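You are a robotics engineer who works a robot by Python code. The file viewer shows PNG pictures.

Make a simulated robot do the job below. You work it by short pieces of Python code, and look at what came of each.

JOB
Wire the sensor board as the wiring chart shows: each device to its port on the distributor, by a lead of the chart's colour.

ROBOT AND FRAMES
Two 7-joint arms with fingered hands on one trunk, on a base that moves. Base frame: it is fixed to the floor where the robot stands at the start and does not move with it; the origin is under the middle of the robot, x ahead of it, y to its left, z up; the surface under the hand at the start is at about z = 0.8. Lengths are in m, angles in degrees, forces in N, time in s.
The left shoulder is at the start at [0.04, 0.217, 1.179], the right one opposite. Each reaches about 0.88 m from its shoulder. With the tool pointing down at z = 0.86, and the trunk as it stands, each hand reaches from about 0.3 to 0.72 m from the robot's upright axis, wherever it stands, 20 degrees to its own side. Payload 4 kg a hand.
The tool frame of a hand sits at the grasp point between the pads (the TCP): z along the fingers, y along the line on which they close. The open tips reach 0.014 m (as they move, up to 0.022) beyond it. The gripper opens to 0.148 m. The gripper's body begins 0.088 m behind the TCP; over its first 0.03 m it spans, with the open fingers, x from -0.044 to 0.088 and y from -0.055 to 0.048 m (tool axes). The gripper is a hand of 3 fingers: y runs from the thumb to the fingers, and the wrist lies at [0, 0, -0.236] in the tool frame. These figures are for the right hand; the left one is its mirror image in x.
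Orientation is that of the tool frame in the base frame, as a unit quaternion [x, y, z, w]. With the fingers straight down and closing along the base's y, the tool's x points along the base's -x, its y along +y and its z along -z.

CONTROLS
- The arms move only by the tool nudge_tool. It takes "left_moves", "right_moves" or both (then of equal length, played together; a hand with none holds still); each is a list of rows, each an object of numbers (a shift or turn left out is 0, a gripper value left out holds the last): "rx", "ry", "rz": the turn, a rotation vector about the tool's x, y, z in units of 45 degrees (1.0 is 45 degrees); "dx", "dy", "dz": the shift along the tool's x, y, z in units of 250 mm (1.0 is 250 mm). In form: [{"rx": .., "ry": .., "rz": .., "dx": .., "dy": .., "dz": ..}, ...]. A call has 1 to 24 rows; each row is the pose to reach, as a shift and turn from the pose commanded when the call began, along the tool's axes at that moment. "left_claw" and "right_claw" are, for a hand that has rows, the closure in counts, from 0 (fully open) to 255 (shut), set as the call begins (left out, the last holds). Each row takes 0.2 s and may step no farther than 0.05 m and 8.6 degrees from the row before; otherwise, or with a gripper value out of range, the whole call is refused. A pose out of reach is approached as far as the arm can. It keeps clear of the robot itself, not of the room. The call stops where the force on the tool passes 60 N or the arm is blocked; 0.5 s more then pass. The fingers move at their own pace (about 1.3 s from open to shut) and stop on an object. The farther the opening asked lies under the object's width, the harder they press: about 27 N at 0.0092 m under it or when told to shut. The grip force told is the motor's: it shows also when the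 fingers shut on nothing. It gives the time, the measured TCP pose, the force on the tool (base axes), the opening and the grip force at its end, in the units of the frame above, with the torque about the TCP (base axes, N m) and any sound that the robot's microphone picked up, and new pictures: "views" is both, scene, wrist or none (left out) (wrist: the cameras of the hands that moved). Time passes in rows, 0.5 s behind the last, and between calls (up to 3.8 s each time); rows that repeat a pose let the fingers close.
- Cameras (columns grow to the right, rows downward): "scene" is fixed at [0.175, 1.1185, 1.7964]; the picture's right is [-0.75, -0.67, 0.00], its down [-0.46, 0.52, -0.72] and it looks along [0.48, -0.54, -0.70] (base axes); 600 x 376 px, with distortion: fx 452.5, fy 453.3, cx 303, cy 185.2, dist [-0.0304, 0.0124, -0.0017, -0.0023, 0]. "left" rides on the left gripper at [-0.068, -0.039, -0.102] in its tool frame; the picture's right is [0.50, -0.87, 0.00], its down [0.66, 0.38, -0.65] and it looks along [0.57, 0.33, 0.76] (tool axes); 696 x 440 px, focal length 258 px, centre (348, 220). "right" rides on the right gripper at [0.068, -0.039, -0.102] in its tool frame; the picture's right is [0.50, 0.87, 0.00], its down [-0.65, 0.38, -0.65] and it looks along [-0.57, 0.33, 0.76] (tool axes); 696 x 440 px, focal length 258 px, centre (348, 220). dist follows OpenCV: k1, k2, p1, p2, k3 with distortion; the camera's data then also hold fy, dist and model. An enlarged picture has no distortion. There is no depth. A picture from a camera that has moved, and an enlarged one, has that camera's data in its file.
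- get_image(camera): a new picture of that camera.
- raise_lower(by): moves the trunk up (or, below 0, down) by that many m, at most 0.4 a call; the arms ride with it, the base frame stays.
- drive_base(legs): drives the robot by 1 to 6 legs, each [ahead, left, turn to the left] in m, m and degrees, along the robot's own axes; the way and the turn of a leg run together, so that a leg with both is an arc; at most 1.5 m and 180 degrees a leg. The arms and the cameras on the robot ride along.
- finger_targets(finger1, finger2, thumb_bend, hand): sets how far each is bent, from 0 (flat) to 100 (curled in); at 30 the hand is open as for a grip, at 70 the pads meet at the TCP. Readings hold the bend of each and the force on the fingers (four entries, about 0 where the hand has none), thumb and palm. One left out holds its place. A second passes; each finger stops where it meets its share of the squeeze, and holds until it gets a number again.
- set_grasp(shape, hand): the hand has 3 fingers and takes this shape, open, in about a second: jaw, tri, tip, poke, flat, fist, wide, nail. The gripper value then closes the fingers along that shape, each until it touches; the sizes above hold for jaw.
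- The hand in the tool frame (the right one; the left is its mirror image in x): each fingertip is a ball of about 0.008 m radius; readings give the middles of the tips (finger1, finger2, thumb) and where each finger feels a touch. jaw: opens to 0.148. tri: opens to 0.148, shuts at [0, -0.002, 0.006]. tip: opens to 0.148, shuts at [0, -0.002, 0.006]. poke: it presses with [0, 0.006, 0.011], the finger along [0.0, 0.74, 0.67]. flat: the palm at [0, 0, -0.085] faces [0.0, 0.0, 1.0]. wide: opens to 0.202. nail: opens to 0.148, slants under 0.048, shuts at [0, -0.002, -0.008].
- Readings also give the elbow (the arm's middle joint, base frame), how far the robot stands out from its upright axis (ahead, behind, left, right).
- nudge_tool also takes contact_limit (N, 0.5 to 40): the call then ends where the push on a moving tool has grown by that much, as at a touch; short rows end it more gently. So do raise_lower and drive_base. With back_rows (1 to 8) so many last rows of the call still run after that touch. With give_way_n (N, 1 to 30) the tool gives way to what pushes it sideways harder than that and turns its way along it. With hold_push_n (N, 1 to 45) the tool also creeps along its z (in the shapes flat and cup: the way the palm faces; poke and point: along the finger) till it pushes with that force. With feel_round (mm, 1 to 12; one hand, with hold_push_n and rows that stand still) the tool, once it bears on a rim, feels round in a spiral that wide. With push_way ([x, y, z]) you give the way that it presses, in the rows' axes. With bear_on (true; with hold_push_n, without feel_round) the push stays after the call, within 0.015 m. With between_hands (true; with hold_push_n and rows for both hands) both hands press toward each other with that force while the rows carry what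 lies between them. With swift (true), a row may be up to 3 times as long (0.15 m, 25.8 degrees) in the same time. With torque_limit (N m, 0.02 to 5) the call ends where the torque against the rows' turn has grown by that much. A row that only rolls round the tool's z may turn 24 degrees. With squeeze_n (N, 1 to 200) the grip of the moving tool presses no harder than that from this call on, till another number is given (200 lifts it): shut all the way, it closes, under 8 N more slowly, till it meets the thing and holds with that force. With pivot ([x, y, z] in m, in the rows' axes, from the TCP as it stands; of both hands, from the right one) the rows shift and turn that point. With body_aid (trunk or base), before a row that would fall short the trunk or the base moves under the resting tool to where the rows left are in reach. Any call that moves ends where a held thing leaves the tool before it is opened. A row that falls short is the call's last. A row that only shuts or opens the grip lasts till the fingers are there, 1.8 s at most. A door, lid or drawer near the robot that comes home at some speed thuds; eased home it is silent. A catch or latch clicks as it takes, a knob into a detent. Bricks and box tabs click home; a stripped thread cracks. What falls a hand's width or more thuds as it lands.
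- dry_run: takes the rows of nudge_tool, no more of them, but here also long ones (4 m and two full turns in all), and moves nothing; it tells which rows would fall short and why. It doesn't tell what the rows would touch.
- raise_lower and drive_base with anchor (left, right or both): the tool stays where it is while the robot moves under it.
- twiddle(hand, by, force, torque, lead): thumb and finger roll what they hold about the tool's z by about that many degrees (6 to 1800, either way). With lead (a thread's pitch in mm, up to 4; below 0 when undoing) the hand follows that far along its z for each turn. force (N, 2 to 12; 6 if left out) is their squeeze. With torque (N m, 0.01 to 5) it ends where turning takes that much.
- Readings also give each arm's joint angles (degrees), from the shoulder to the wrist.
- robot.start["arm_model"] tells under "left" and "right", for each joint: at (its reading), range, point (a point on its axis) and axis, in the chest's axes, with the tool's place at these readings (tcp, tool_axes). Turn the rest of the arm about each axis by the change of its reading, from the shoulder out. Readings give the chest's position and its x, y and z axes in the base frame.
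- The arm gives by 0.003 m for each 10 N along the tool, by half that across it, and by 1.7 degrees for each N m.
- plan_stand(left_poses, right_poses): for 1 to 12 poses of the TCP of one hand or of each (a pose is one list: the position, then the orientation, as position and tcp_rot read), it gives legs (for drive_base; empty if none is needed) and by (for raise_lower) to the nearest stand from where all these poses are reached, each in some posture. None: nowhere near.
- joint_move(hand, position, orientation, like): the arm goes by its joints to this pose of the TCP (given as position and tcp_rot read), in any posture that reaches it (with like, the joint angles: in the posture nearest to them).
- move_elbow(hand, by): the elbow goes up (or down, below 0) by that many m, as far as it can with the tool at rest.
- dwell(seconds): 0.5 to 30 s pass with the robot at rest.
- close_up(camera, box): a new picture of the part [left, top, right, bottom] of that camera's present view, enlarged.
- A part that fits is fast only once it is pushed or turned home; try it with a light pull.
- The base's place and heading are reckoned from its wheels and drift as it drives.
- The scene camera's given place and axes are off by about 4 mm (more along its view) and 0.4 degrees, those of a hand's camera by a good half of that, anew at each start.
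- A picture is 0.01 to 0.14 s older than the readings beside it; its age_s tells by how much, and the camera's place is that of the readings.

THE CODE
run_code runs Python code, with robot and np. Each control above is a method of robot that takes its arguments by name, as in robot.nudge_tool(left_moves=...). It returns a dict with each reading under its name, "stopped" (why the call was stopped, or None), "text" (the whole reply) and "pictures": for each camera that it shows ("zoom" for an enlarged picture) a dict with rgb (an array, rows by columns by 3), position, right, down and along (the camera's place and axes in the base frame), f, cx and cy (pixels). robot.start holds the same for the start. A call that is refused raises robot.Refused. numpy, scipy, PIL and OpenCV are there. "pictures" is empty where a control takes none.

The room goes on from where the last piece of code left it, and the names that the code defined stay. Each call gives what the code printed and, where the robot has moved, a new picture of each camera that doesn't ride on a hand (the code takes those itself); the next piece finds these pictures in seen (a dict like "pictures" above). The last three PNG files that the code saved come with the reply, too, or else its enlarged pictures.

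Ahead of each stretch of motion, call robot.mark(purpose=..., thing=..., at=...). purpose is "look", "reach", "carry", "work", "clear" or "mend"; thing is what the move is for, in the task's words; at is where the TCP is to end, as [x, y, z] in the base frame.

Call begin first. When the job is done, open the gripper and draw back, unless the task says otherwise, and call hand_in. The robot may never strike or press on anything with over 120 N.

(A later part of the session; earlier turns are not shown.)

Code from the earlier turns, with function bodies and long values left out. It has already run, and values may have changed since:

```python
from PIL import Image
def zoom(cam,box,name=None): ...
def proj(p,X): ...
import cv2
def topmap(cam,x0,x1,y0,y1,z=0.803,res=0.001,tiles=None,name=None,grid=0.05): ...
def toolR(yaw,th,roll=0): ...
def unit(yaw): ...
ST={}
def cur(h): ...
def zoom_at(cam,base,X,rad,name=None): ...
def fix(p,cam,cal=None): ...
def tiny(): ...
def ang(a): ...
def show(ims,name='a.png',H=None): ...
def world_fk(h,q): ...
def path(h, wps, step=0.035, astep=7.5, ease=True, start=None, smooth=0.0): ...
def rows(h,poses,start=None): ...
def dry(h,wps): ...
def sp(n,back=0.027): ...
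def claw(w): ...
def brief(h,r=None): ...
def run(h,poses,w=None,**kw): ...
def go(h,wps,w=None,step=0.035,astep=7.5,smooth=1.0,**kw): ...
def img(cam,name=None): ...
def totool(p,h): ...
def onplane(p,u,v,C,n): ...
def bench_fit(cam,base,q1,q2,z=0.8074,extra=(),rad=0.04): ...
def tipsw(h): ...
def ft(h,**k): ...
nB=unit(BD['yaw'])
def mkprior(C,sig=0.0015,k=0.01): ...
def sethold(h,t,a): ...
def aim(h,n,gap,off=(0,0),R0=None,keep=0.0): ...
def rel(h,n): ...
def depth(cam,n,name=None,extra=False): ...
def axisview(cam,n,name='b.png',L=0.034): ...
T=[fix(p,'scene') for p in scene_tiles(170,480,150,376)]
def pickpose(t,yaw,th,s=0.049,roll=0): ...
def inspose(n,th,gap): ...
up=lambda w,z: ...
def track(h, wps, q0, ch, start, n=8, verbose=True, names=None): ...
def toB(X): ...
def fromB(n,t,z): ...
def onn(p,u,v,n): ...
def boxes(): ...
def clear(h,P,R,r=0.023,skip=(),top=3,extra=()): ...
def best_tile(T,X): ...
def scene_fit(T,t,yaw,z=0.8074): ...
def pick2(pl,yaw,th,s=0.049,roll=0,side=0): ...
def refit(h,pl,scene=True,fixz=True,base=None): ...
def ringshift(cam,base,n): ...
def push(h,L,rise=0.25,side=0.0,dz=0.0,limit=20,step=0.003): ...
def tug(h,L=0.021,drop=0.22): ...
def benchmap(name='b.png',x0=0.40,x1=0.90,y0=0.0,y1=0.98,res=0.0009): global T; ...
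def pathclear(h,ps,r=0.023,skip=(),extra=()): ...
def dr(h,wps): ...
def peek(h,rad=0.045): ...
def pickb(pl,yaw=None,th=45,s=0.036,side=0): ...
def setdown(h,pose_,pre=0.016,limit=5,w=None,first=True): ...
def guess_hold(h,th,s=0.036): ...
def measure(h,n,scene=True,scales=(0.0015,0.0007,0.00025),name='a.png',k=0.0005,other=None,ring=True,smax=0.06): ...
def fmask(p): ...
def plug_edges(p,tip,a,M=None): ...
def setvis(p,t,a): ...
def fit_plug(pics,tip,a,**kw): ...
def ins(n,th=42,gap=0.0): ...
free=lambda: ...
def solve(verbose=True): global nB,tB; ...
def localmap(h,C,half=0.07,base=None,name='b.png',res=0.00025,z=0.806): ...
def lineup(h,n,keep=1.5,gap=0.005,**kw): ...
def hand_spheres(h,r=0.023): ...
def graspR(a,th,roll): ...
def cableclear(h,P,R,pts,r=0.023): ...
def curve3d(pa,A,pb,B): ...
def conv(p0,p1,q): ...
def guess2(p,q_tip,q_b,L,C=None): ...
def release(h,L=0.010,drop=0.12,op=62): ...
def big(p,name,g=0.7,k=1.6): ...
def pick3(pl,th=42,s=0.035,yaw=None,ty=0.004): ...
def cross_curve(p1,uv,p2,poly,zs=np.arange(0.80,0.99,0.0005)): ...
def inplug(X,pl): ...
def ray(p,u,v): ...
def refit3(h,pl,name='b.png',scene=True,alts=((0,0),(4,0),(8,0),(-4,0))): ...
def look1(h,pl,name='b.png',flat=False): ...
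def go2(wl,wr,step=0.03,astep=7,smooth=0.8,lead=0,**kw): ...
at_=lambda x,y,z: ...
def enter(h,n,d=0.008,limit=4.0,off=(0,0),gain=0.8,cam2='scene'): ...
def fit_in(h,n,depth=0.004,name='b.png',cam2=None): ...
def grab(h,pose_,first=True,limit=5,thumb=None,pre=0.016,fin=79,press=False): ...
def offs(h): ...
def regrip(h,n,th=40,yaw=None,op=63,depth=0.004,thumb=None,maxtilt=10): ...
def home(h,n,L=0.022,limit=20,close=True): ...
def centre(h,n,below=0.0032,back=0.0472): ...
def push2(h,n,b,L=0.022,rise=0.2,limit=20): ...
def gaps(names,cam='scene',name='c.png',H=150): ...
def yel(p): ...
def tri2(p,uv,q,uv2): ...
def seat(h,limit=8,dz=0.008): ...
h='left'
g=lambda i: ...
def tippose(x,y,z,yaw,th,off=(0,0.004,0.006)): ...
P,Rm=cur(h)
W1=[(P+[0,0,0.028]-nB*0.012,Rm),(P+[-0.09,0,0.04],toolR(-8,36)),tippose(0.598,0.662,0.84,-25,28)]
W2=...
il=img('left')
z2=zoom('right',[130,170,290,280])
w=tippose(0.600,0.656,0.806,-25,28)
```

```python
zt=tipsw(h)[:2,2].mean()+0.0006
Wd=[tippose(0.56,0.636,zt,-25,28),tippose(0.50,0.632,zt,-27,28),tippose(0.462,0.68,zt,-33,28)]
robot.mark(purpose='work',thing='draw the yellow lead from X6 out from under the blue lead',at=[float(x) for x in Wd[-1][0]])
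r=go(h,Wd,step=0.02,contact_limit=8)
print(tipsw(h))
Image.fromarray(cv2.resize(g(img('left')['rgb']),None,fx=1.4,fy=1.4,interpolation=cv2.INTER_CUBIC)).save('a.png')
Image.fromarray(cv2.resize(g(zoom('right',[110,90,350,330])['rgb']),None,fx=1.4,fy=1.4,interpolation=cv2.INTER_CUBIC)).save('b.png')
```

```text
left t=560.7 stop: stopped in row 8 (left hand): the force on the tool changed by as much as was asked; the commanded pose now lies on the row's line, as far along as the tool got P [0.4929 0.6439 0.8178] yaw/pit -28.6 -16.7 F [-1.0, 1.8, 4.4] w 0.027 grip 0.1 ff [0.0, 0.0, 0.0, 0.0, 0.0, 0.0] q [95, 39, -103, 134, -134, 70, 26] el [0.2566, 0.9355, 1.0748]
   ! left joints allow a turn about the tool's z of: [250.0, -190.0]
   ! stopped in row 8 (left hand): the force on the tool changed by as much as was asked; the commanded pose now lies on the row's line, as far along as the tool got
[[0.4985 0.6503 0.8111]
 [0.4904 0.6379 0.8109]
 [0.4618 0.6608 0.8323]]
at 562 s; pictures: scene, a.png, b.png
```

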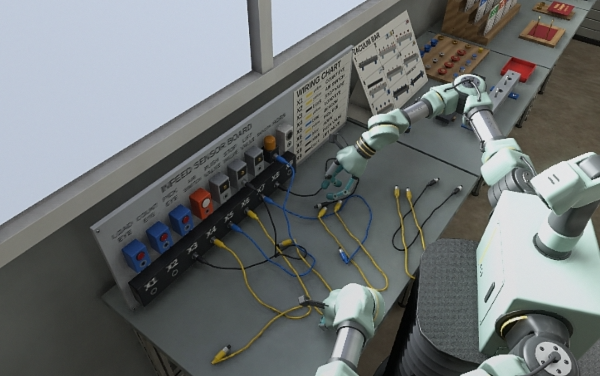

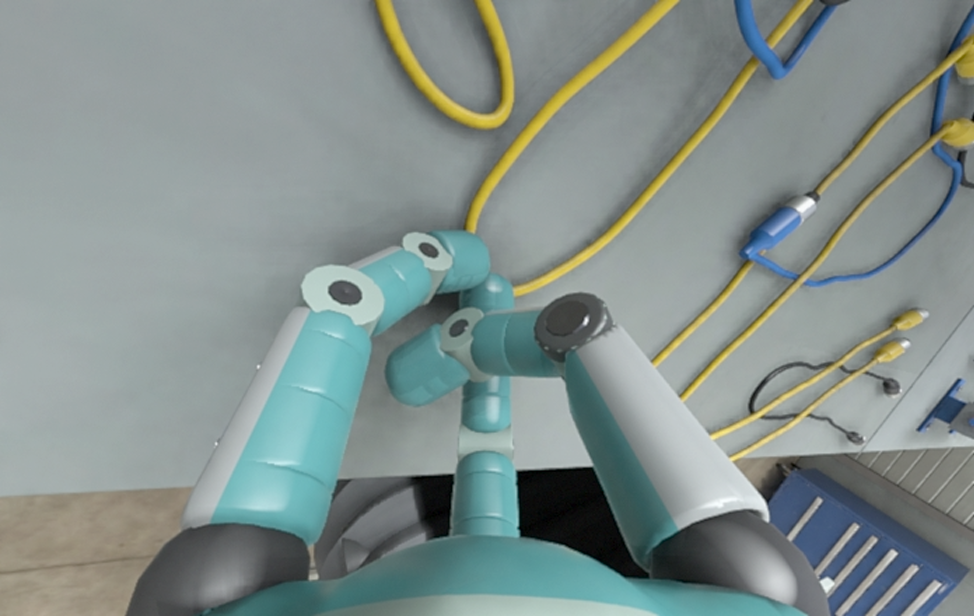

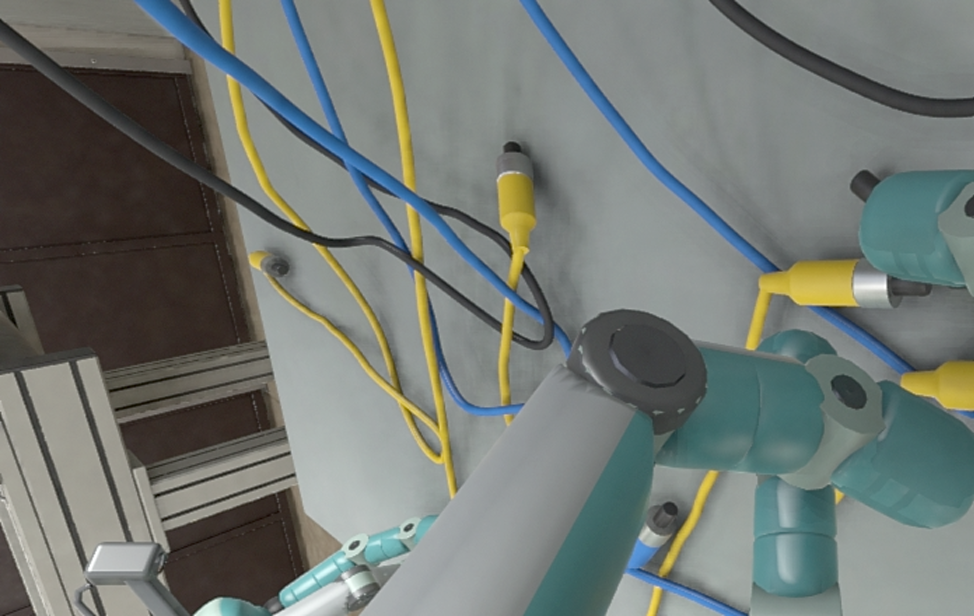

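```python
show([g(zoom('left',[270,120,430,260])['rgb']),g(zoom('scene',[255,205,365,335])['rgb'])],'a.png',H=480)
benchmap('b.png',0.40,0.88,0.42,0.95,0.0006)
gaps(['X6','X5','X4','X3'])
```

```text
at 574 s; pictures: a.png, b.png, c.png
```

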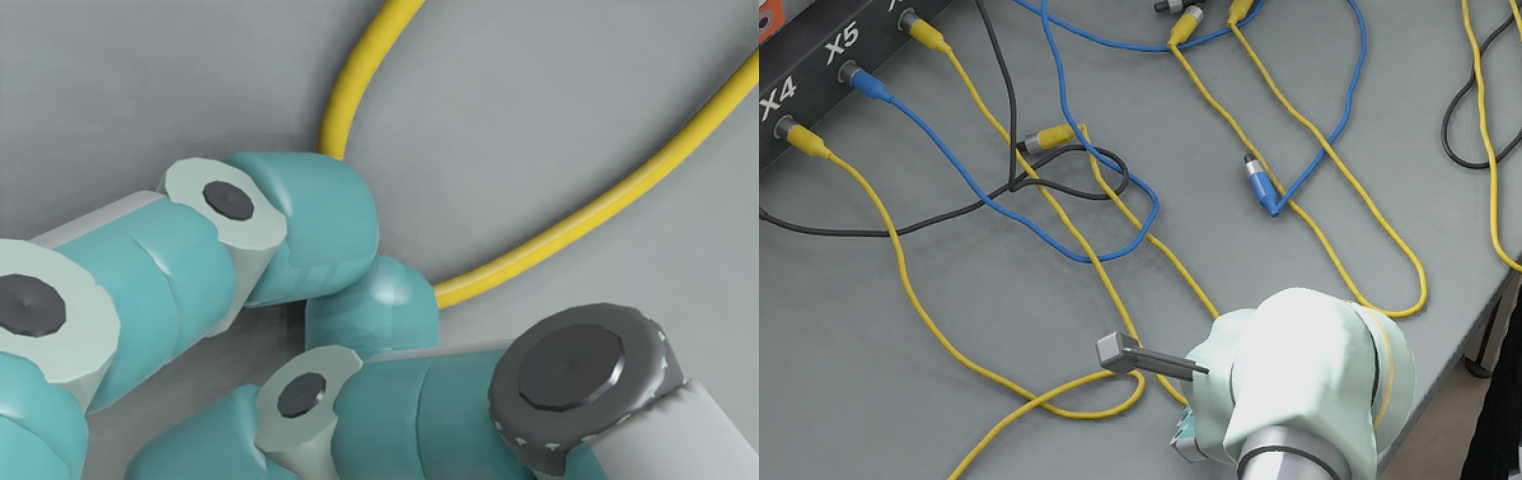

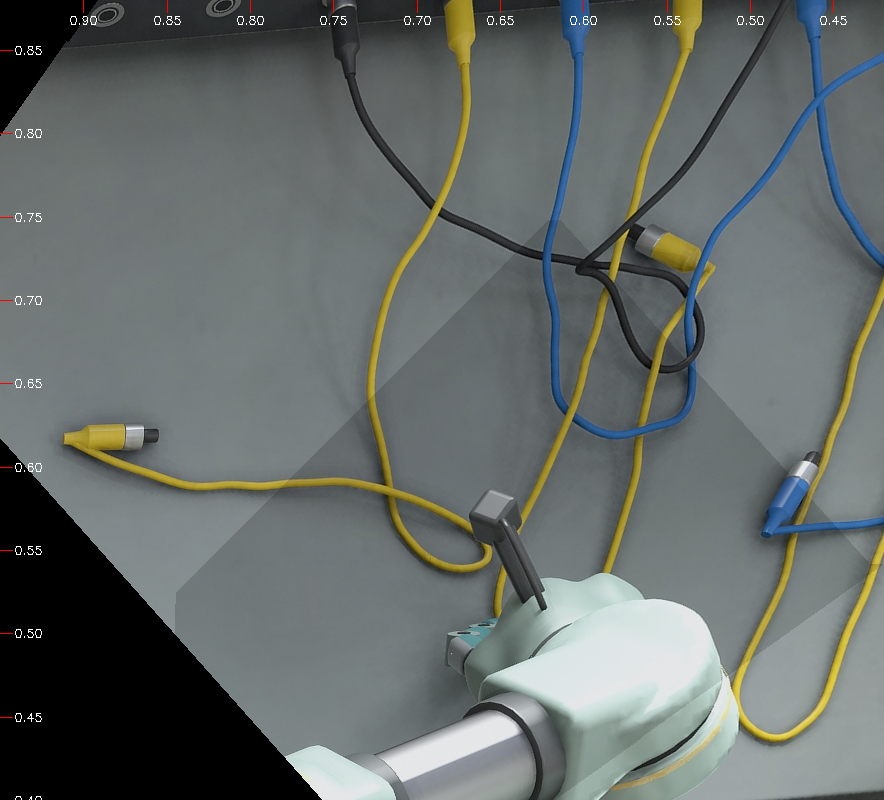

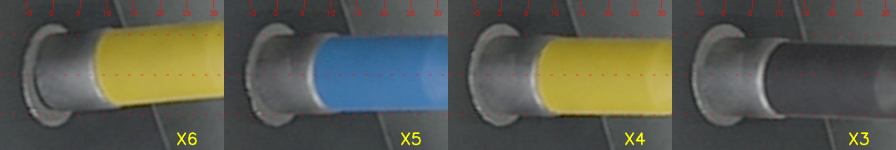

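```python
W=[tippose(0.505,0.641,0.822,-27,28),tippose(0.56,0.61,0.85,-20,28),tippose(0.640,0.567,0.846,-14,28)]
robot.mark(purpose='reach',thing='cord of the yellow lead from X6, near its free plug',at=[float(x) for x in W[-1][0]])
go(h,W,step=0.025,smooth=0.6)
ft(h,finger1=65,finger2=65)
il=fix(img('left'),'left'); ir=fix(img('right'),'right')
zl=fix(zoom_at('left',il,np.array([0.65,0.562,0.81]),0.06),'left'); zr=fix(zoom_at('right',ir,np.array([0.67,0.56,0.81]),0.06),'right')
Image.fromarray(cv2.resize(g(il['rgb']),None,fx=1.4,fy=1.4,interpolation=cv2.INTER_CUBIC)).save('a.png')
Image.fromarray(g(zl['rgb'])).save('b.png'); Image.fromarray(g(zr['rgb'])).save('c.png')
```

```text
left t=576.3 stop: None P [0.6425 0.5645 0.8521] yaw/pit -14.3 -17.6 F [-0.1, 0.0, 1.2] w 0.0279 grip 0.1 ff [0.1, 0.1, 0.0, 0.0, 0.1, 0.0] q [96, 13, -97, 104, -130, 78, 33] el [0.3811, 0.8229, 1.0925]
   ! left joints allow a turn about the tool's z of: [230.0, -170.0]
left t=577.7 P [0.6424 0.5644 0.852 ] F [0.3, 0.1, -1.0] ff [0.0, 0.0, 0.1, 0.0, 0.0, 0.0] grip 0.0 tips [[-0.0149, 0.0085, 0.0062], [0.015, 0.0084, 0.0065], [-0.0001, 0.0255, -0.0283]] [65.0, 65.0, 96.0] z [0.8425 0.8424 0.8653] []
at 578 s; pictures: scene, a.png, b.png, c.png
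```

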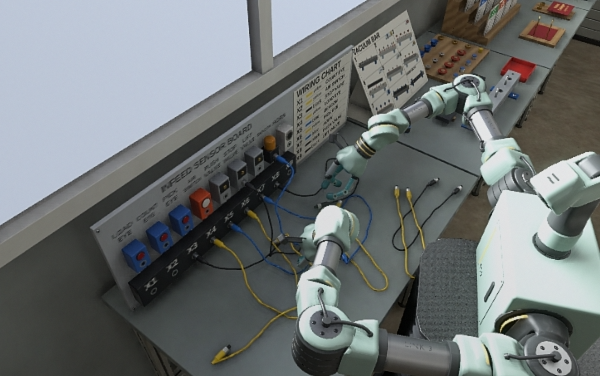

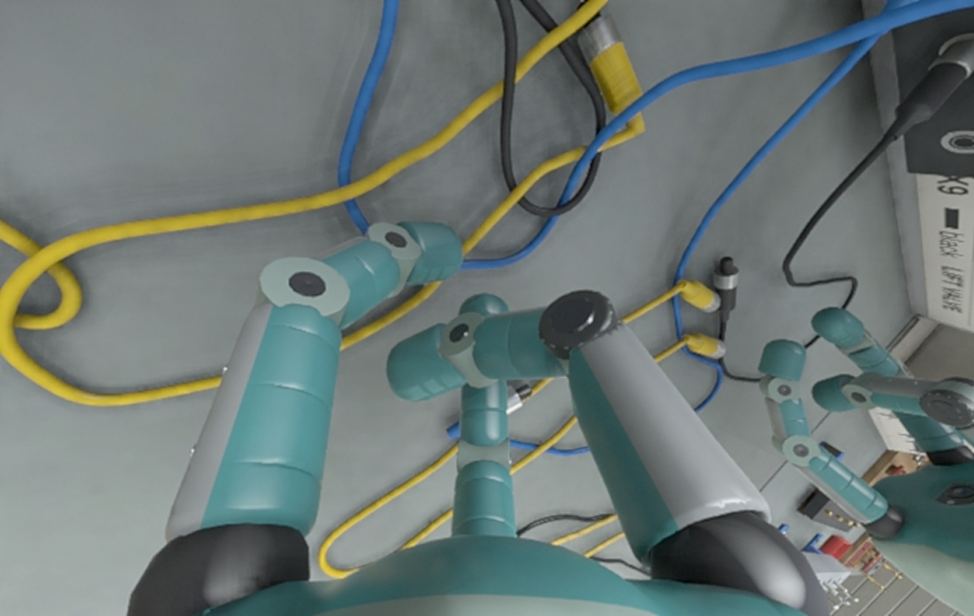

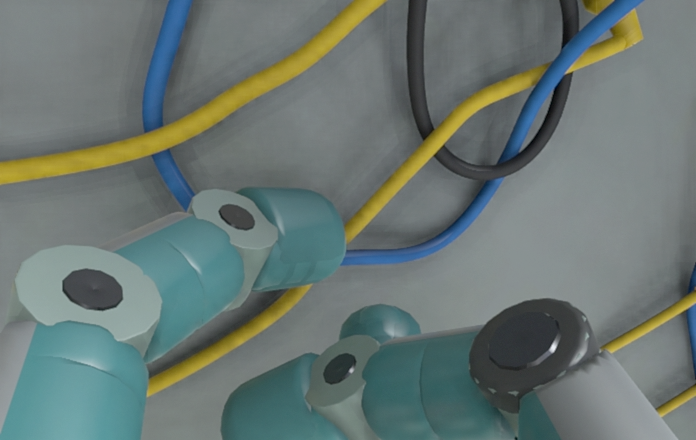

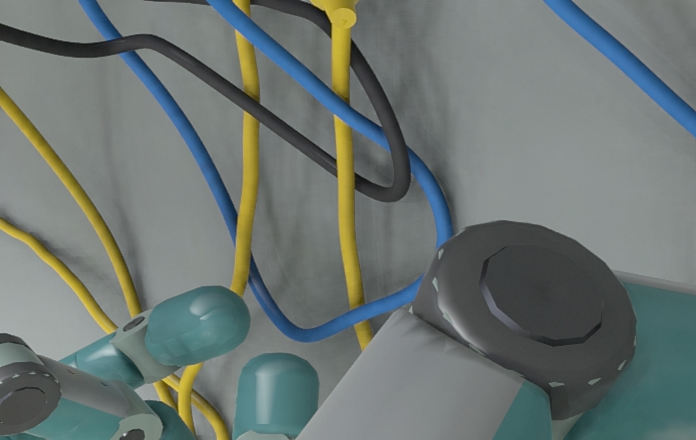

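```python
polyY=[(343,30),(340,80),(344,140),(346,200),(351,260),(358,310),(366,345)]
for uv in [(350,232),(375,203),(400,176),(430,145),(460,113),(490,93),(530,78)]:
    d,X=cross_curve(zl,uv,zr,polyY); print('Y',uv,round(d,1),np.round(X,4))
polyK=[(150,42),(220,85),(290,135),(345,175),(385,194),(402,180),(392,130),(365,70)]
for uv in [(418,90),(425,130),(445,160),(480,172),(520,163),(550,130)]:
    d,X=cross_curve(zl,uv,zr,polyK); print('K',uv,round(d,1),np.round(X,4))
polyB=[(410,155),(432,185),(445,230),(438,270),(400,298),(350,318),(310,335),(280,320),(250,275),(215,190)]
for uv in [(355,258),(400,256),(440,243),(480,200),(160,150),(155,90)]:
    d,X=cross_curve(zl,uv,zr,polyB); print('B',uv,round(d,1),np.round(X,4))
polyY2=[(245,10),(252,90),(251,170),(243,240),(238,290)]
for uv in [(150,143),(220,105),(290,68),(350,22)]:
    d,X=cross_curve(zl,uv,zr,polyY2); print('Y6',uv,round(d,1),np.round(X,4))
print(tipsw(h))
```

```text
Y (350, 232) 0.9 [0.6479 0.5595 0.8095]
Y (375, 203) 0.6 [0.6585 0.5594 0.8105]
Y (400, 176) 0.9 [0.6686 0.5587 0.811 ]
Y (430, 145) 0.8 [0.6802 0.5578 0.812 ]
Y (460, 113) 0.5 [0.6919 0.5569 0.8125]
Y (490, 93) 1.3 [0.7009 0.5545 0.8145]
Y (530, 78) 1.1 [0.7107 0.5493 0.8175]
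K (418, 90) 0.7 [0.6879 0.5703 0.8115]
K (425, 130) 0.8 [0.683  0.5599 0.808 ]
K (445, 160) 0.2 [0.6816 0.5481 0.8065]
K (480, 172) 0.3 [0.6853 0.5393 0.8115]
K (520, 163) 0.2 [0.6919 0.5385 0.8235]
K (550, 130) 0.8 [0.7073 0.5319 0.8155]
B (355, 258) 0.3 [0.6431 0.5542 0.8115]
B (400, 256) 0.3 [0.6518 0.5404 0.8075]
B (440, 243) 0.7 [0.6591 0.5548 0.8415]
B (480, 200) 0.9 [0.6722 0.5562 0.8455]
B (160, 150) 0.7 [0.6352 0.6113 0.8115]
B (155, 90) 0.9 [0.6453 0.6193 0.812 ]
Y6 (150, 143) 0.8 [0.6355 0.6144 0.8155]
Y6 (220, 105) 0.7 [0.6517 0.6077 0.8165]
Y6 (290, 68) 0.9 [0.6682 0.6008 0.818 ]
Y6 (350, 22) 1.0 [0.6851 0.5963 0.818 ]
[[0.6415 0.58   0.8425]
 [0.6344 0.5509 0.8424]
 [0.6079 0.5734 0.8653]]
at 578 s; pictures: none, as the robot has not moved
```

```python
def spots(cam,tiles,box,pts,z=0.805,res=0.0002,name='a.png'):
    x0,x1,y0,y1=box; m=topmap(cam,x0,x1,y0,y1,z=z,res=res,tiles=tiles,grid=0.01)
    for p in pts: cv2.circle(m,(int((y1-p[1])/res),int((x1-p[0])/res)),int(0.008/res),(255,0,0),1)
    if name: Image.fromarray(m).save(name)
    return m
c=np.array([0.667,0.5555,0.808]); yw=-8
pts=[c+unit(yw+90)*s for s in (0.015,-0.015)]
m=spots('left',[zl],(0.62,0.73,0.50,0.62),pts,z=0.805)
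```

```text
at 578 s; pictures: a.png
```

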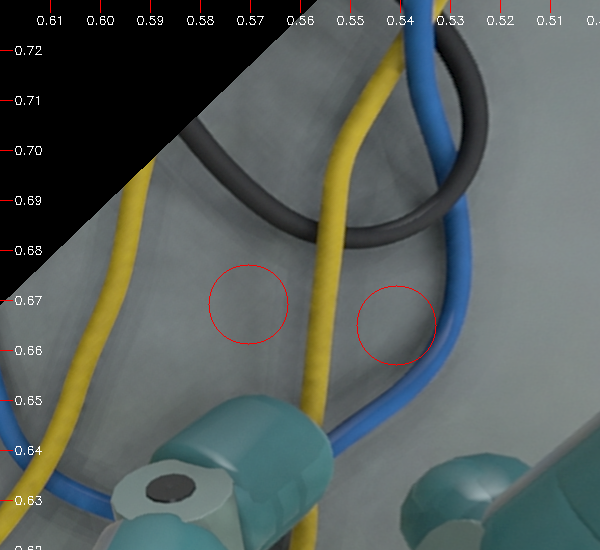

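```python
w=tippose(0.666,0.5568,0.8055,-6,28,off=(0,0.0085,0.0063))
robot.mark(purpose='reach',thing='cord of the yellow lead from X6, near its free plug',at=[float(x) for x in w[0]])
go(h,[up(w,0.014)],step=0.012)
r=go(h,[w],step=0.004,contact_limit=4)
print(tipsw(h))
show([g(zoom('left',[280,130,420,250])['rgb']),g(zoom_at('right',ir,np.array([0.67,0.56,0.81]),0.05)['rgb'])],'a.png',H=380)
```

```text
left t=579.2 stop: None P [0.6694 0.5561 0.8279] yaw/pit -5.7 -17.1 F [0.0, 0.5, 0.0] w 0.0261 grip 0.0 ff [0.0, 0.0, 0.0, 0.0, 0.0, 0.0] q [94, 7, -99, 98, -135, 79, 41] el [0.3997, 0.7975, 1.0835]
   ! left joints allow a turn about the tool's z of: [240.0, -160.0]
left t=580.9 stop: stopped in row 5 (left hand): the force on the tool changed by as much as was asked; the commanded pose now lies on the row's line, as far along as the tool got P [0.6706 0.5578 0.8185] yaw/pit -6.1 -16.8 F [0.6, 0.6, 2.5] w 0.0251 grip 0.9 ff [1.3, 0.7, 0.0, 0.0, 0.0, 0.1] q [93, 8, -99, 98, -136, 78, 41] el [0.3995, 0.7994, 1.0719]
   ! left_touch: [[-0.0108, 0.0125, 0.0148], [0.0104, 0.0127, 0.0141], -]
   ! left joints allow a turn about the tool's z of: [240.0, -150.0]
   ! stopped in row 5 (left hand): the force on the tool changed by as much as was asked; the commanded pose now lies on the row's line, as far along as the tool got
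[[0.6676 0.5731 0.809 ]
 [0.6647 0.5433 0.8088]
 [0.635  0.5617 0.8314]]
at 581 s; pictures: scene, a.png
```

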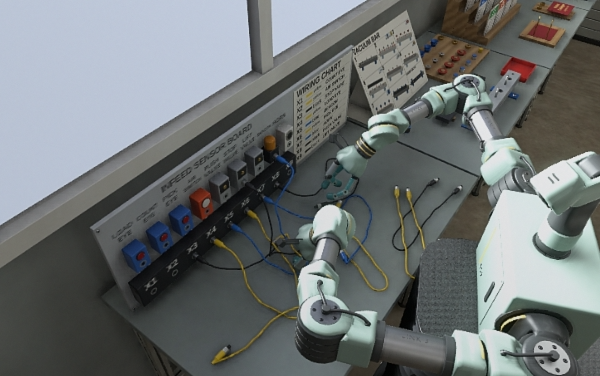

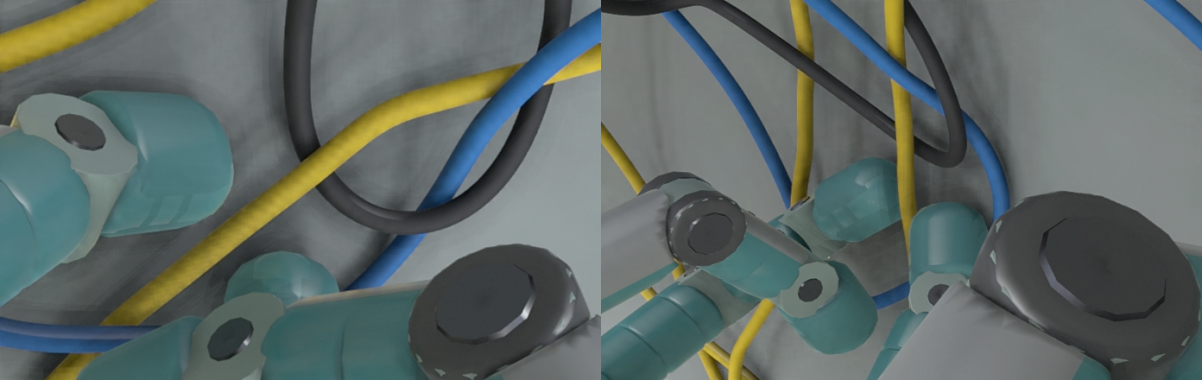

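```python
robot.mark(purpose='reach',thing='pinch the cord of the yellow lead from X6',at=[float(x) for x in cur(h)[0]])
ft(h,finger1=77,finger2=77)
print(tipsw(h))
show([g(zoom('left',[280,130,420,250])['rgb']),g(zoom_at('right',ir,np.array([0.67,0.56,0.81]),0.04)['rgb'])],'a.png',H=380)
```

```text
left t=582.6 P [0.6704 0.5576 0.8198] F [-0.4, 0.2, -0.4] ff [0.0, 0.0, 0.1, 0.0, 0.0, 0.0] grip 0.1 tips [[-0.0082, 0.0015, 0.0018], [0.0081, 0.0008, 0.002], [-0.0009, 0.025, -0.0318]] [71.0, 72.0, 97.0] z [0.8175 0.8177 0.836 ] []
[[0.6708 0.5658 0.8175]
 [0.6698 0.5495 0.8177]
 [0.6336 0.5625 0.836 ]]
at 583 s; pictures: scene, a.png
```

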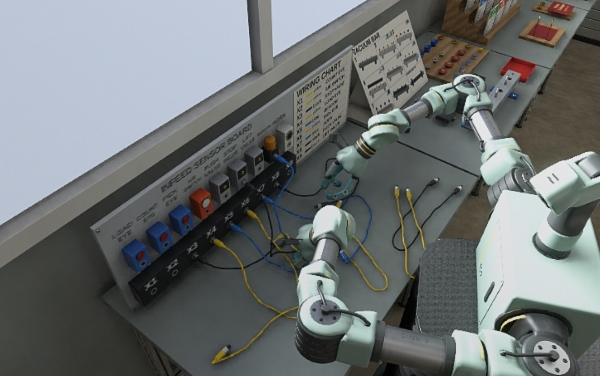

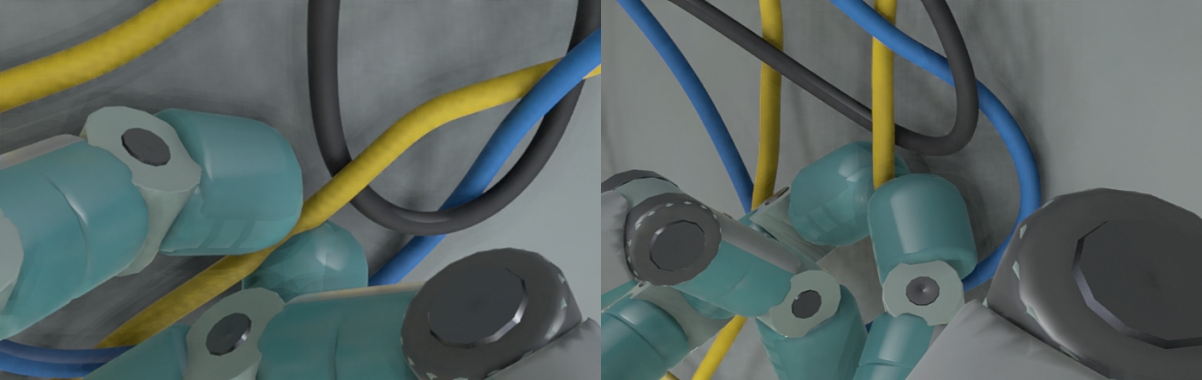

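```python
il=fix(img('left'),'left'); ir=fix(img('right'),'right'); c=tipsw(h)[:2].mean(0)
zl=fix(zoom_at('left',il,c,0.03),'left'); zr=fix(zoom_at('right',ir,c,0.035),'right')
def marks(p,pts):
    im=g(p['rgb']).copy()
    for X in pts:
        u=proj(p,X); cv2.drawMarker(im,(int(u[0]),int(u[1])),(255,0,0),cv2.MARKER_CROSS,10,1)
    return im
pts=list(tipsw(h)[:2])+[c,c-[0,0,0.005],c-[0,0,0.010]]
show([marks(zl,pts),marks(zr,pts)],'a.png',H=440)
```

```text
at 583 s; pictures: a.png
```

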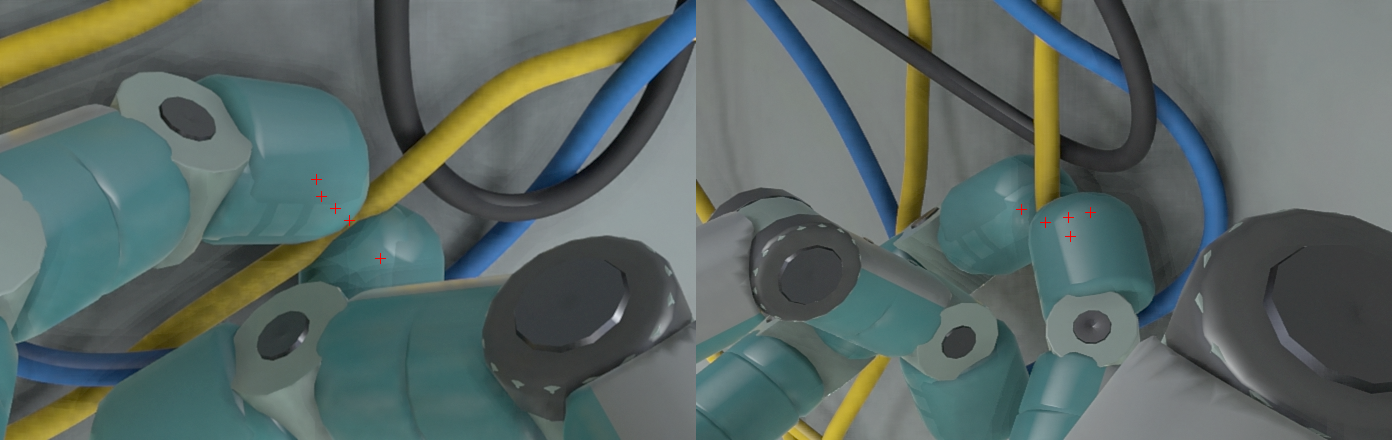

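```python
P,Rm=cur(h)
W=[(P+[-0.012,0.008,0.035],Rm),(P+[-0.035,0.03,0.085],Rm)]
robot.mark(purpose='carry',thing='yellow lead from X6, lift its free plug out of the weave',at=[float(x) for x in W[-1][0]])
r=go(h,W,step=0.015,contact_limit=6)
print(ST[h+'_fingertips'])
Image.fromarray(cv2.resize(g(img('left')['rgb']),None,fx=1.3,fy=1.3,interpolation=cv2.INTER_CUBIC)).save('a.png')
Image.fromarray(cv2.resize(g(zoom('right',[40,60,340,330])['rgb']),None,fx=1.4,fy=1.4,interpolation=cv2.INTER_CUBIC)).save('b.png')
```

```text
left t=587.1 stop: None P [0.6364 0.5872 0.903 ] yaw/pit -6.1 -16.8 F [1.1, 0.7, -1.1] w 0.024 grip 0.1 ff [0.0, 0.0, 0.0, 0.0, 0.0, 0.1] q [102, 15, -95, 106, -129, 84, 38] el [0.3694, 0.8348, 1.1273]
   ! left joints allow a turn about the tool's z of: [230.0, -160.0]
[[-0.0082, 0.0015, 0.0018], [0.0074, 0.0012, 0.002], [0.0002, 0.0253, -0.0292]]
at 588 s; pictures: scene, a.png, b.png
```

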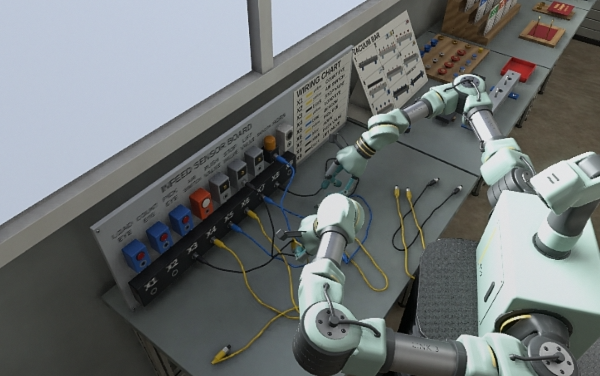

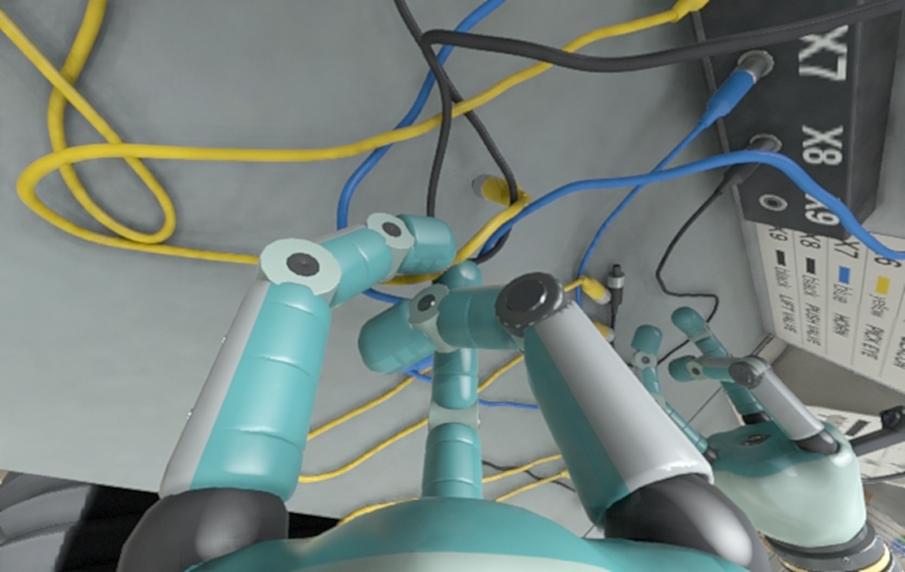

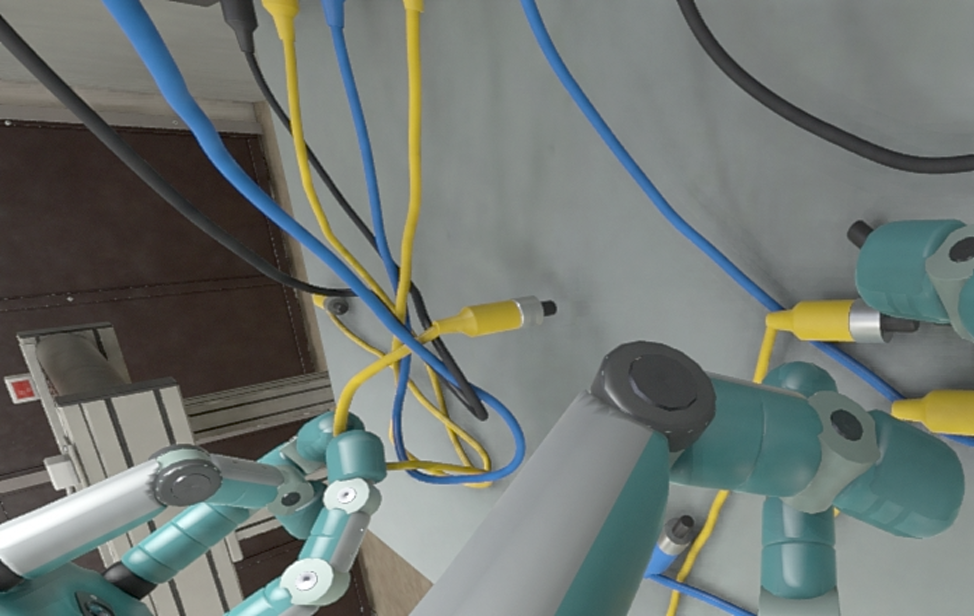

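```python
P,Rm=cur(h)
W=[(P+[-0.035,0.025,0.04],Rm),(P+[-0.045,0.085,0.075],toolR(0,28))]
robot.mark(purpose='carry',thing='yellow lead from X6, lift its free plug out of the weave',at=[float(x) for x in W[-1][0]])
r=go(h,W,step=0.015,contact_limit=5)
print(ST[h+'_fingertips'])
Image.fromarray(cv2.resize(g(img('left')['rgb']),None,fx=1.3,fy=1.3,interpolation=cv2.INTER_CUBIC)).save('a.png')
Image.fromarray(cv2.resize(g(zoom('right',[0,60,320,340])['rgb']),None,fx=1.4,fy=1.4,interpolation=cv2.INTER_CUBIC)).save('b.png')
```

```text
left t=594.4 stop: None P [0.5911 0.6726 0.9785] yaw/pit 0.1 -17.2 F [-0.3, 0.9, -0.2] w 0.0262 grip 0.0 ff [0.1, 0.0, 0.0, 0.1, 0.1, 0.0] q [110, 28, -92, 112, -121, 90, 33] el [0.2966, 0.8876, 1.1768]
   ! left joints allow a turn about the tool's z of: [210.0, -170.0]
[[-0.0082, 0.0015, 0.0018], [0.0081, 0.0007, 0.002], [-0.0005, 0.0248, -0.0306]]
at 596 s; pictures: scene, a.png, b.png
```

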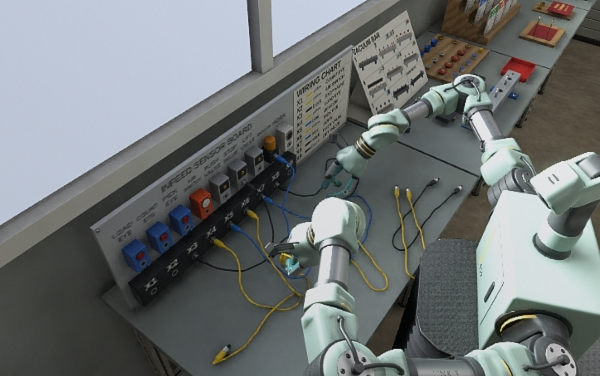

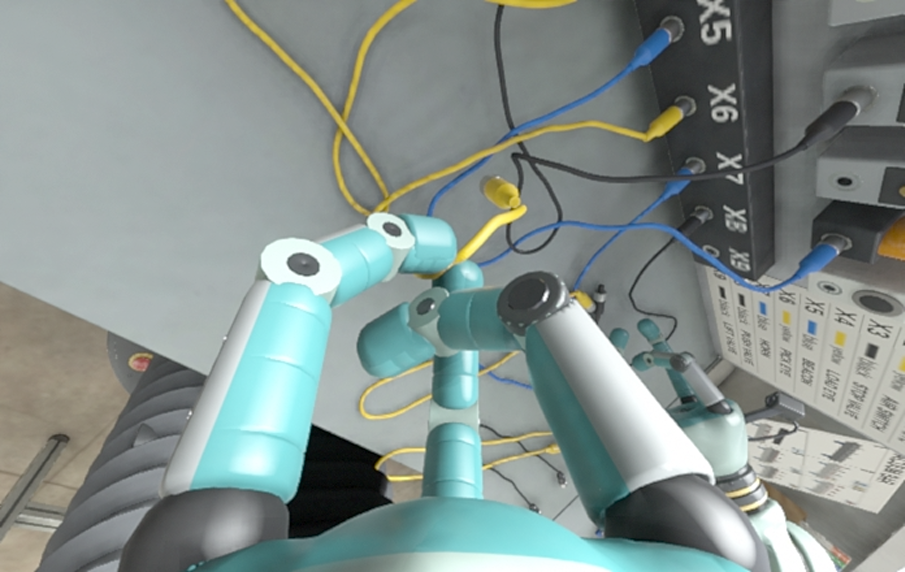

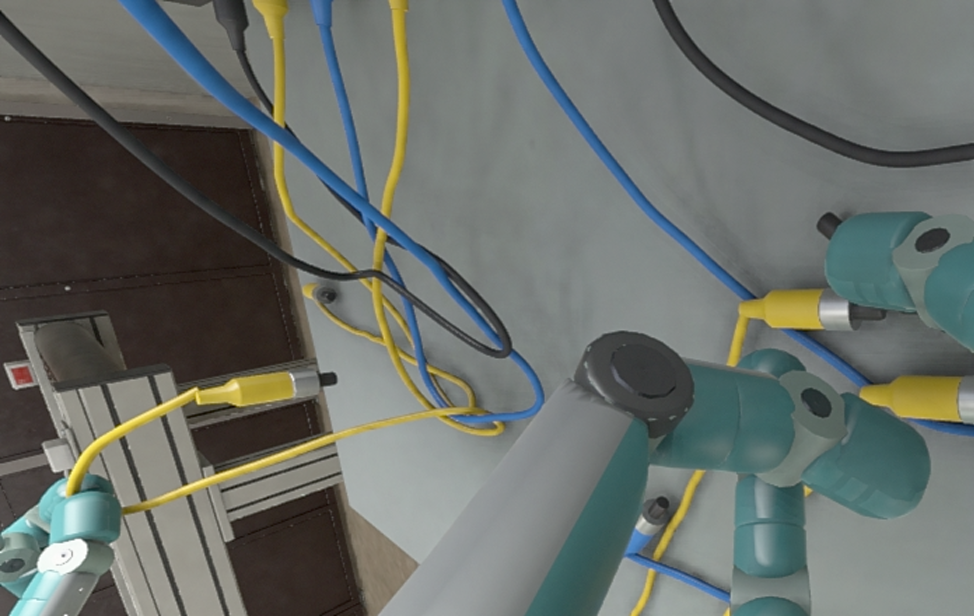

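```python
il=fix(img('left'),'left'); ir=fix(img('right'),'right')
def rz(u,v,box=(0,60,320,340),W_=696,H_=440,k=1.4):
    cx=(box[0]+box[2])/2; cy=(box[1]+box[3])/2; s=max((box[2]-box[0])/W_,(box[3]-box[1])/H_)
    return cx+(u/k-W_/2)*s, cy+(v/k-H_/2)*s
zr=fix(zoom('right',[0,60,320,340]),'right')
nose,e1=tri2(il,(490/1.3,181/1.3),zr,(336/1.4,379/1.4)); boot,e2=tri2(il,(521/1.3,208/1.3),zr,(198/1.4,397/1.4))
c=tipsw(h)[:2].mean(0); print(nose,e1,boot,e2,c,nose-c)
```

```text
[0.6468 0.641  0.883 ] 0.021190854683143252 [0.6435 0.6434 0.9339] 0.004320632447005513 [0.591  0.6726 0.9763] [ 0.0558 -0.0317 -0.0933]
at 598 s; pictures: 1642_zoom.png
```

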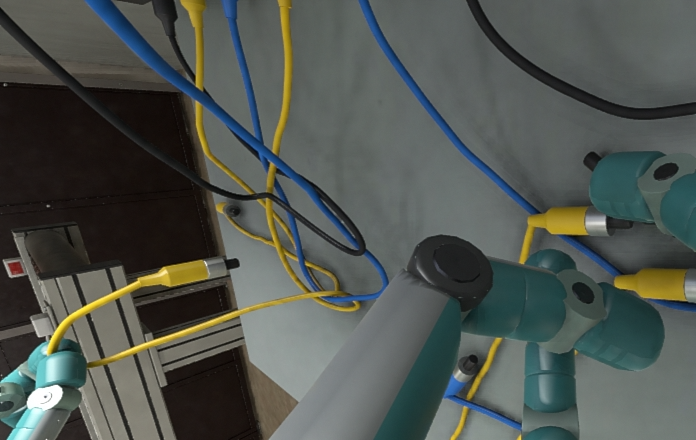

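```python
off=(0,0.001,0.002)
W=[tippose(0.64,0.77,0.965,15,30,off),tippose(0.690,0.815,0.925,25,32,off),tippose(0.688,0.815,0.897,25,32,off),tippose(0.655,0.815,0.865,25,32,off),tippose(0.615,0.815,0.828,25,32,off)]
dr(h,W)
robot.mark(purpose='carry',thing='yellow lead from X6, lay its free plug on the clear bench',at=[float(x) for x in W[-1][0]])
r=go(h,W,step=0.02,smooth=0.8)
Image.fromarray(cv2.resize(g(img('left')['rgb']),None,fx=1.3,fy=1.3,interpolation=cv2.INTER_CUBIC)).save('a.png')
benchmap('b.png',0.45,0.88,0.45,0.95,0.0006)
```

```text
every row is in reach
left t=602.0 stop: None P [0.6143 0.8162 0.8307] yaw/pit 24.8 -12.6 F [-0.5, -0.7, -0.1] w 0.0245 grip 0.1 ff [0.0, 0.1, 0.1, 0.0, 0.0, 0.0] q [95, 36, -102, 106, -145, 83, 52] el [0.2763, 0.9262, 1.0776]
   ! left joints allow a turn about the tool's z of: [260.0, -140.0]
at 607 s; pictures: scene, a.png, b.png
```

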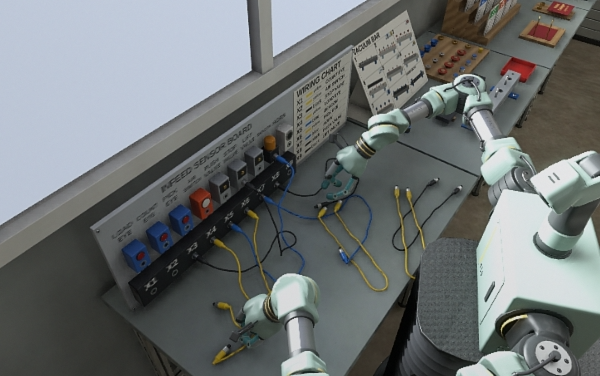

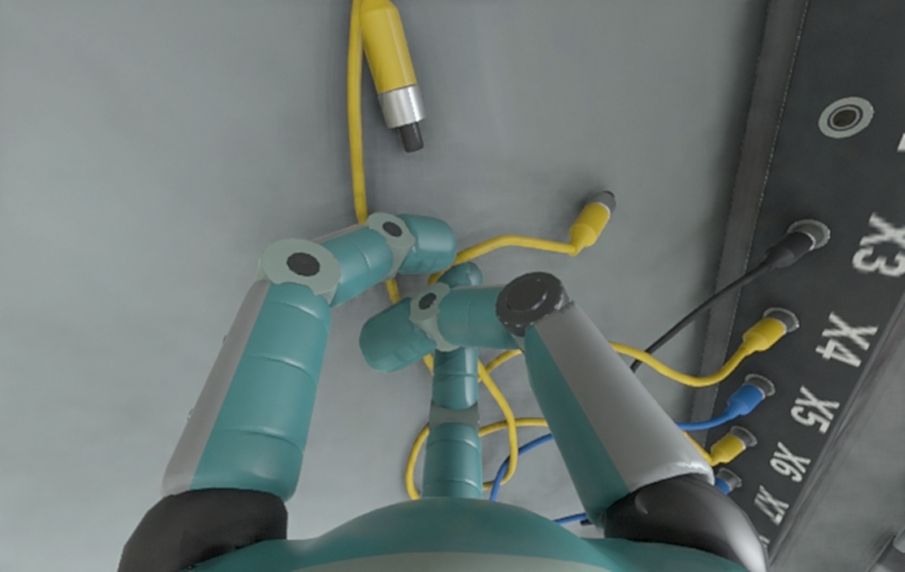

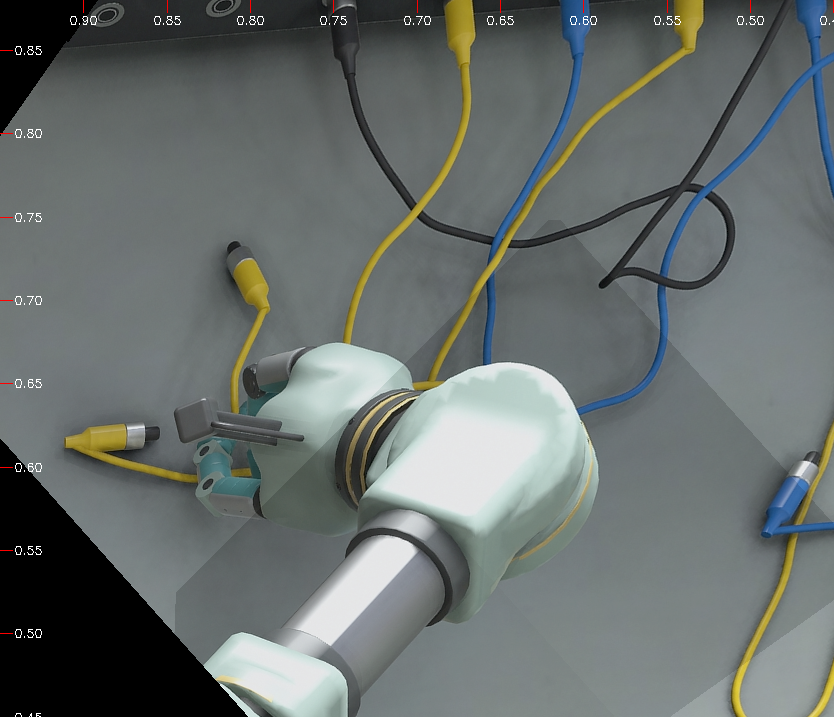

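```python
robot.mark(purpose='clear',thing='cord of the yellow lead from X6',at=[float(x) for x in cur(h)[0]])
ft(h,finger1=62,finger2=62)
Image.fromarray(cv2.resize(g(img('left')['rgb']),None,fx=1.3,fy=1.3,interpolation=cv2.INTER_CUBIC)).save('a.png')
benchmap('b.png',0.55,0.85,0.68,0.95,0.0004)
```

```text
left t=608.3 P [0.6147 0.816  0.8312] F [0.3, 0.8, 0.4] ff [0.1, 0.0, 0.0, 0.1, 0.1, 0.1] grip 0.0 tips [[-0.0186, 0.0113, 0.0054], [0.0202, 0.0119, 0.0058], [-0.0005, 0.0244, -0.0276]] [63.0, 62.0, 94.0] z [0.8207 0.8198 0.8414] []
at 608 s; pictures: scene, a.png, b.png
```

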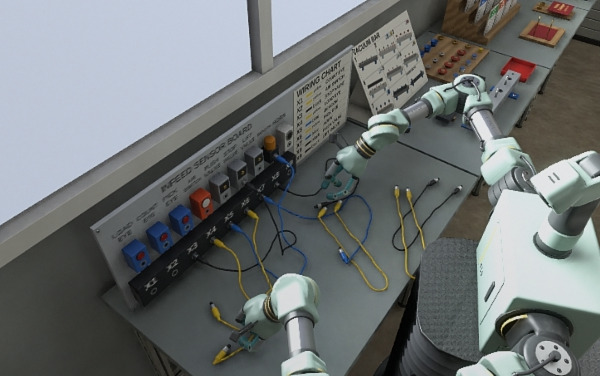

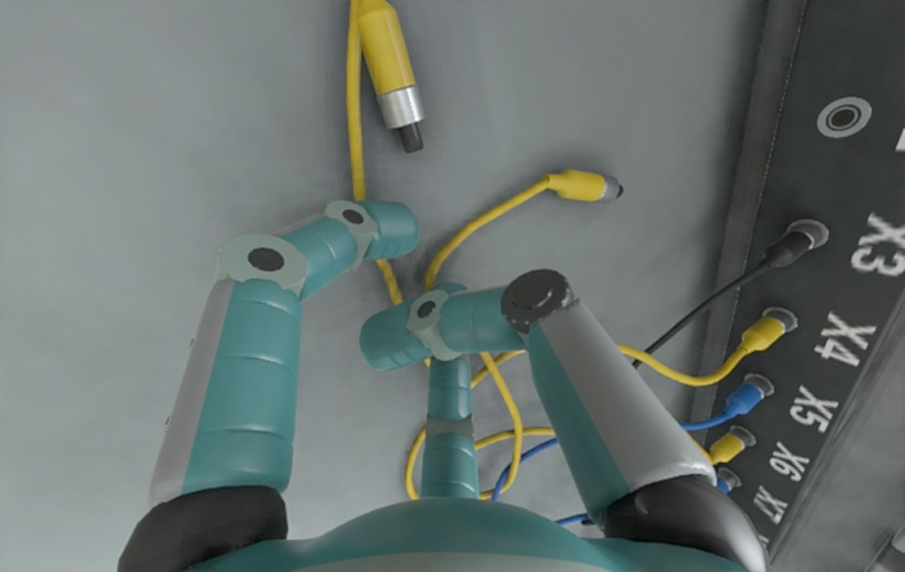

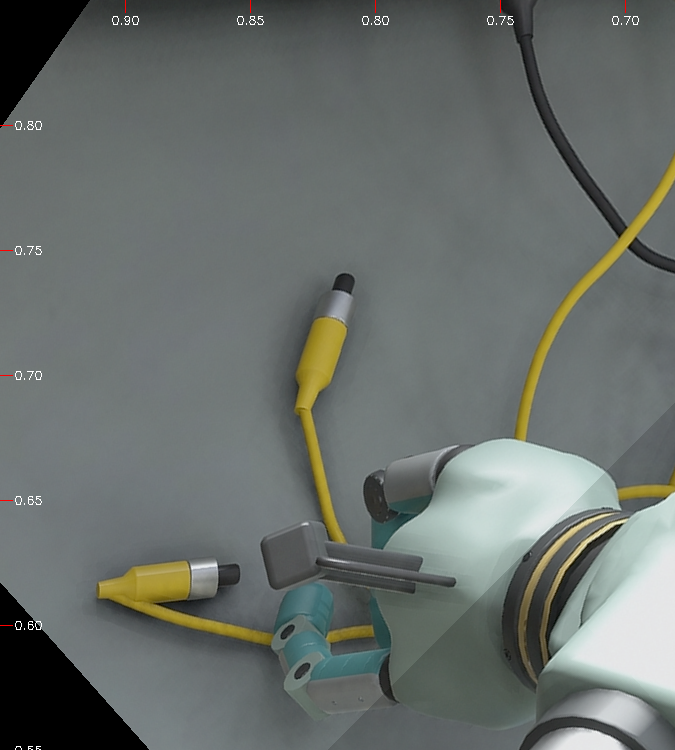

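```python
pl,im=scene_fit(T,(0.737,0.814),-19)
pl,ims=refit(h,pl)
gp=pickb(pl,None,42,0.033)
P,Rm=cur(h)
W=[(P+[0.004,0.008,0.022],Rm),up(gp,0.035),up(gp,0.014)]
dr(h,W+[gp]); print(pathclear(h,path(h,W)))
robot.mark(purpose='reach',thing='yellow plug of the lead from X6',at=[float(x) for x in gp[0]])
go(h,W,step=0.025,smooth=0.6)
pl,ims=refit(h,pl,scene=False); show(ims+[g(img(h)['rgb'])],'a.png',H=400)
print([inplug(X,pl).tolist() for X in tipsw(h)[:2]])
```

```text
[0.7366 0.813  0.8074] -18.3 0.55
plug [0.7366 0.8128 0.8074] yaw -18.4 score 0.96 moved [-0.1 -0.1  0. ]
every row is in reach
[('f21-bench', 23), ('f11-bench', 23)]
left t=610.6 stop: None P [0.7071 0.8211 0.8333] yaw/pit -18.2 -2.9 F [0.5, 0.1, -0.4] w 0.0256 grip 0.1 ff [0.1, 0.1, 0.0, 0.0, 0.0, 0.0] q [85, 35, -91, 79, -105, 50, -15] el [0.2823, 0.9216, 1.0335]
   ! left joints allow a turn about the tool's z of: [150.0, -220.0]
plug [0.7362 0.8149 0.8074] yaw -18.1 score 0.56 moved [-0.3  2.1  0. ]
[[34.3, 15.4, 21.6], [34.0, -23.1, 21.0]]
at 611 s; pictures: scene, a.png
```

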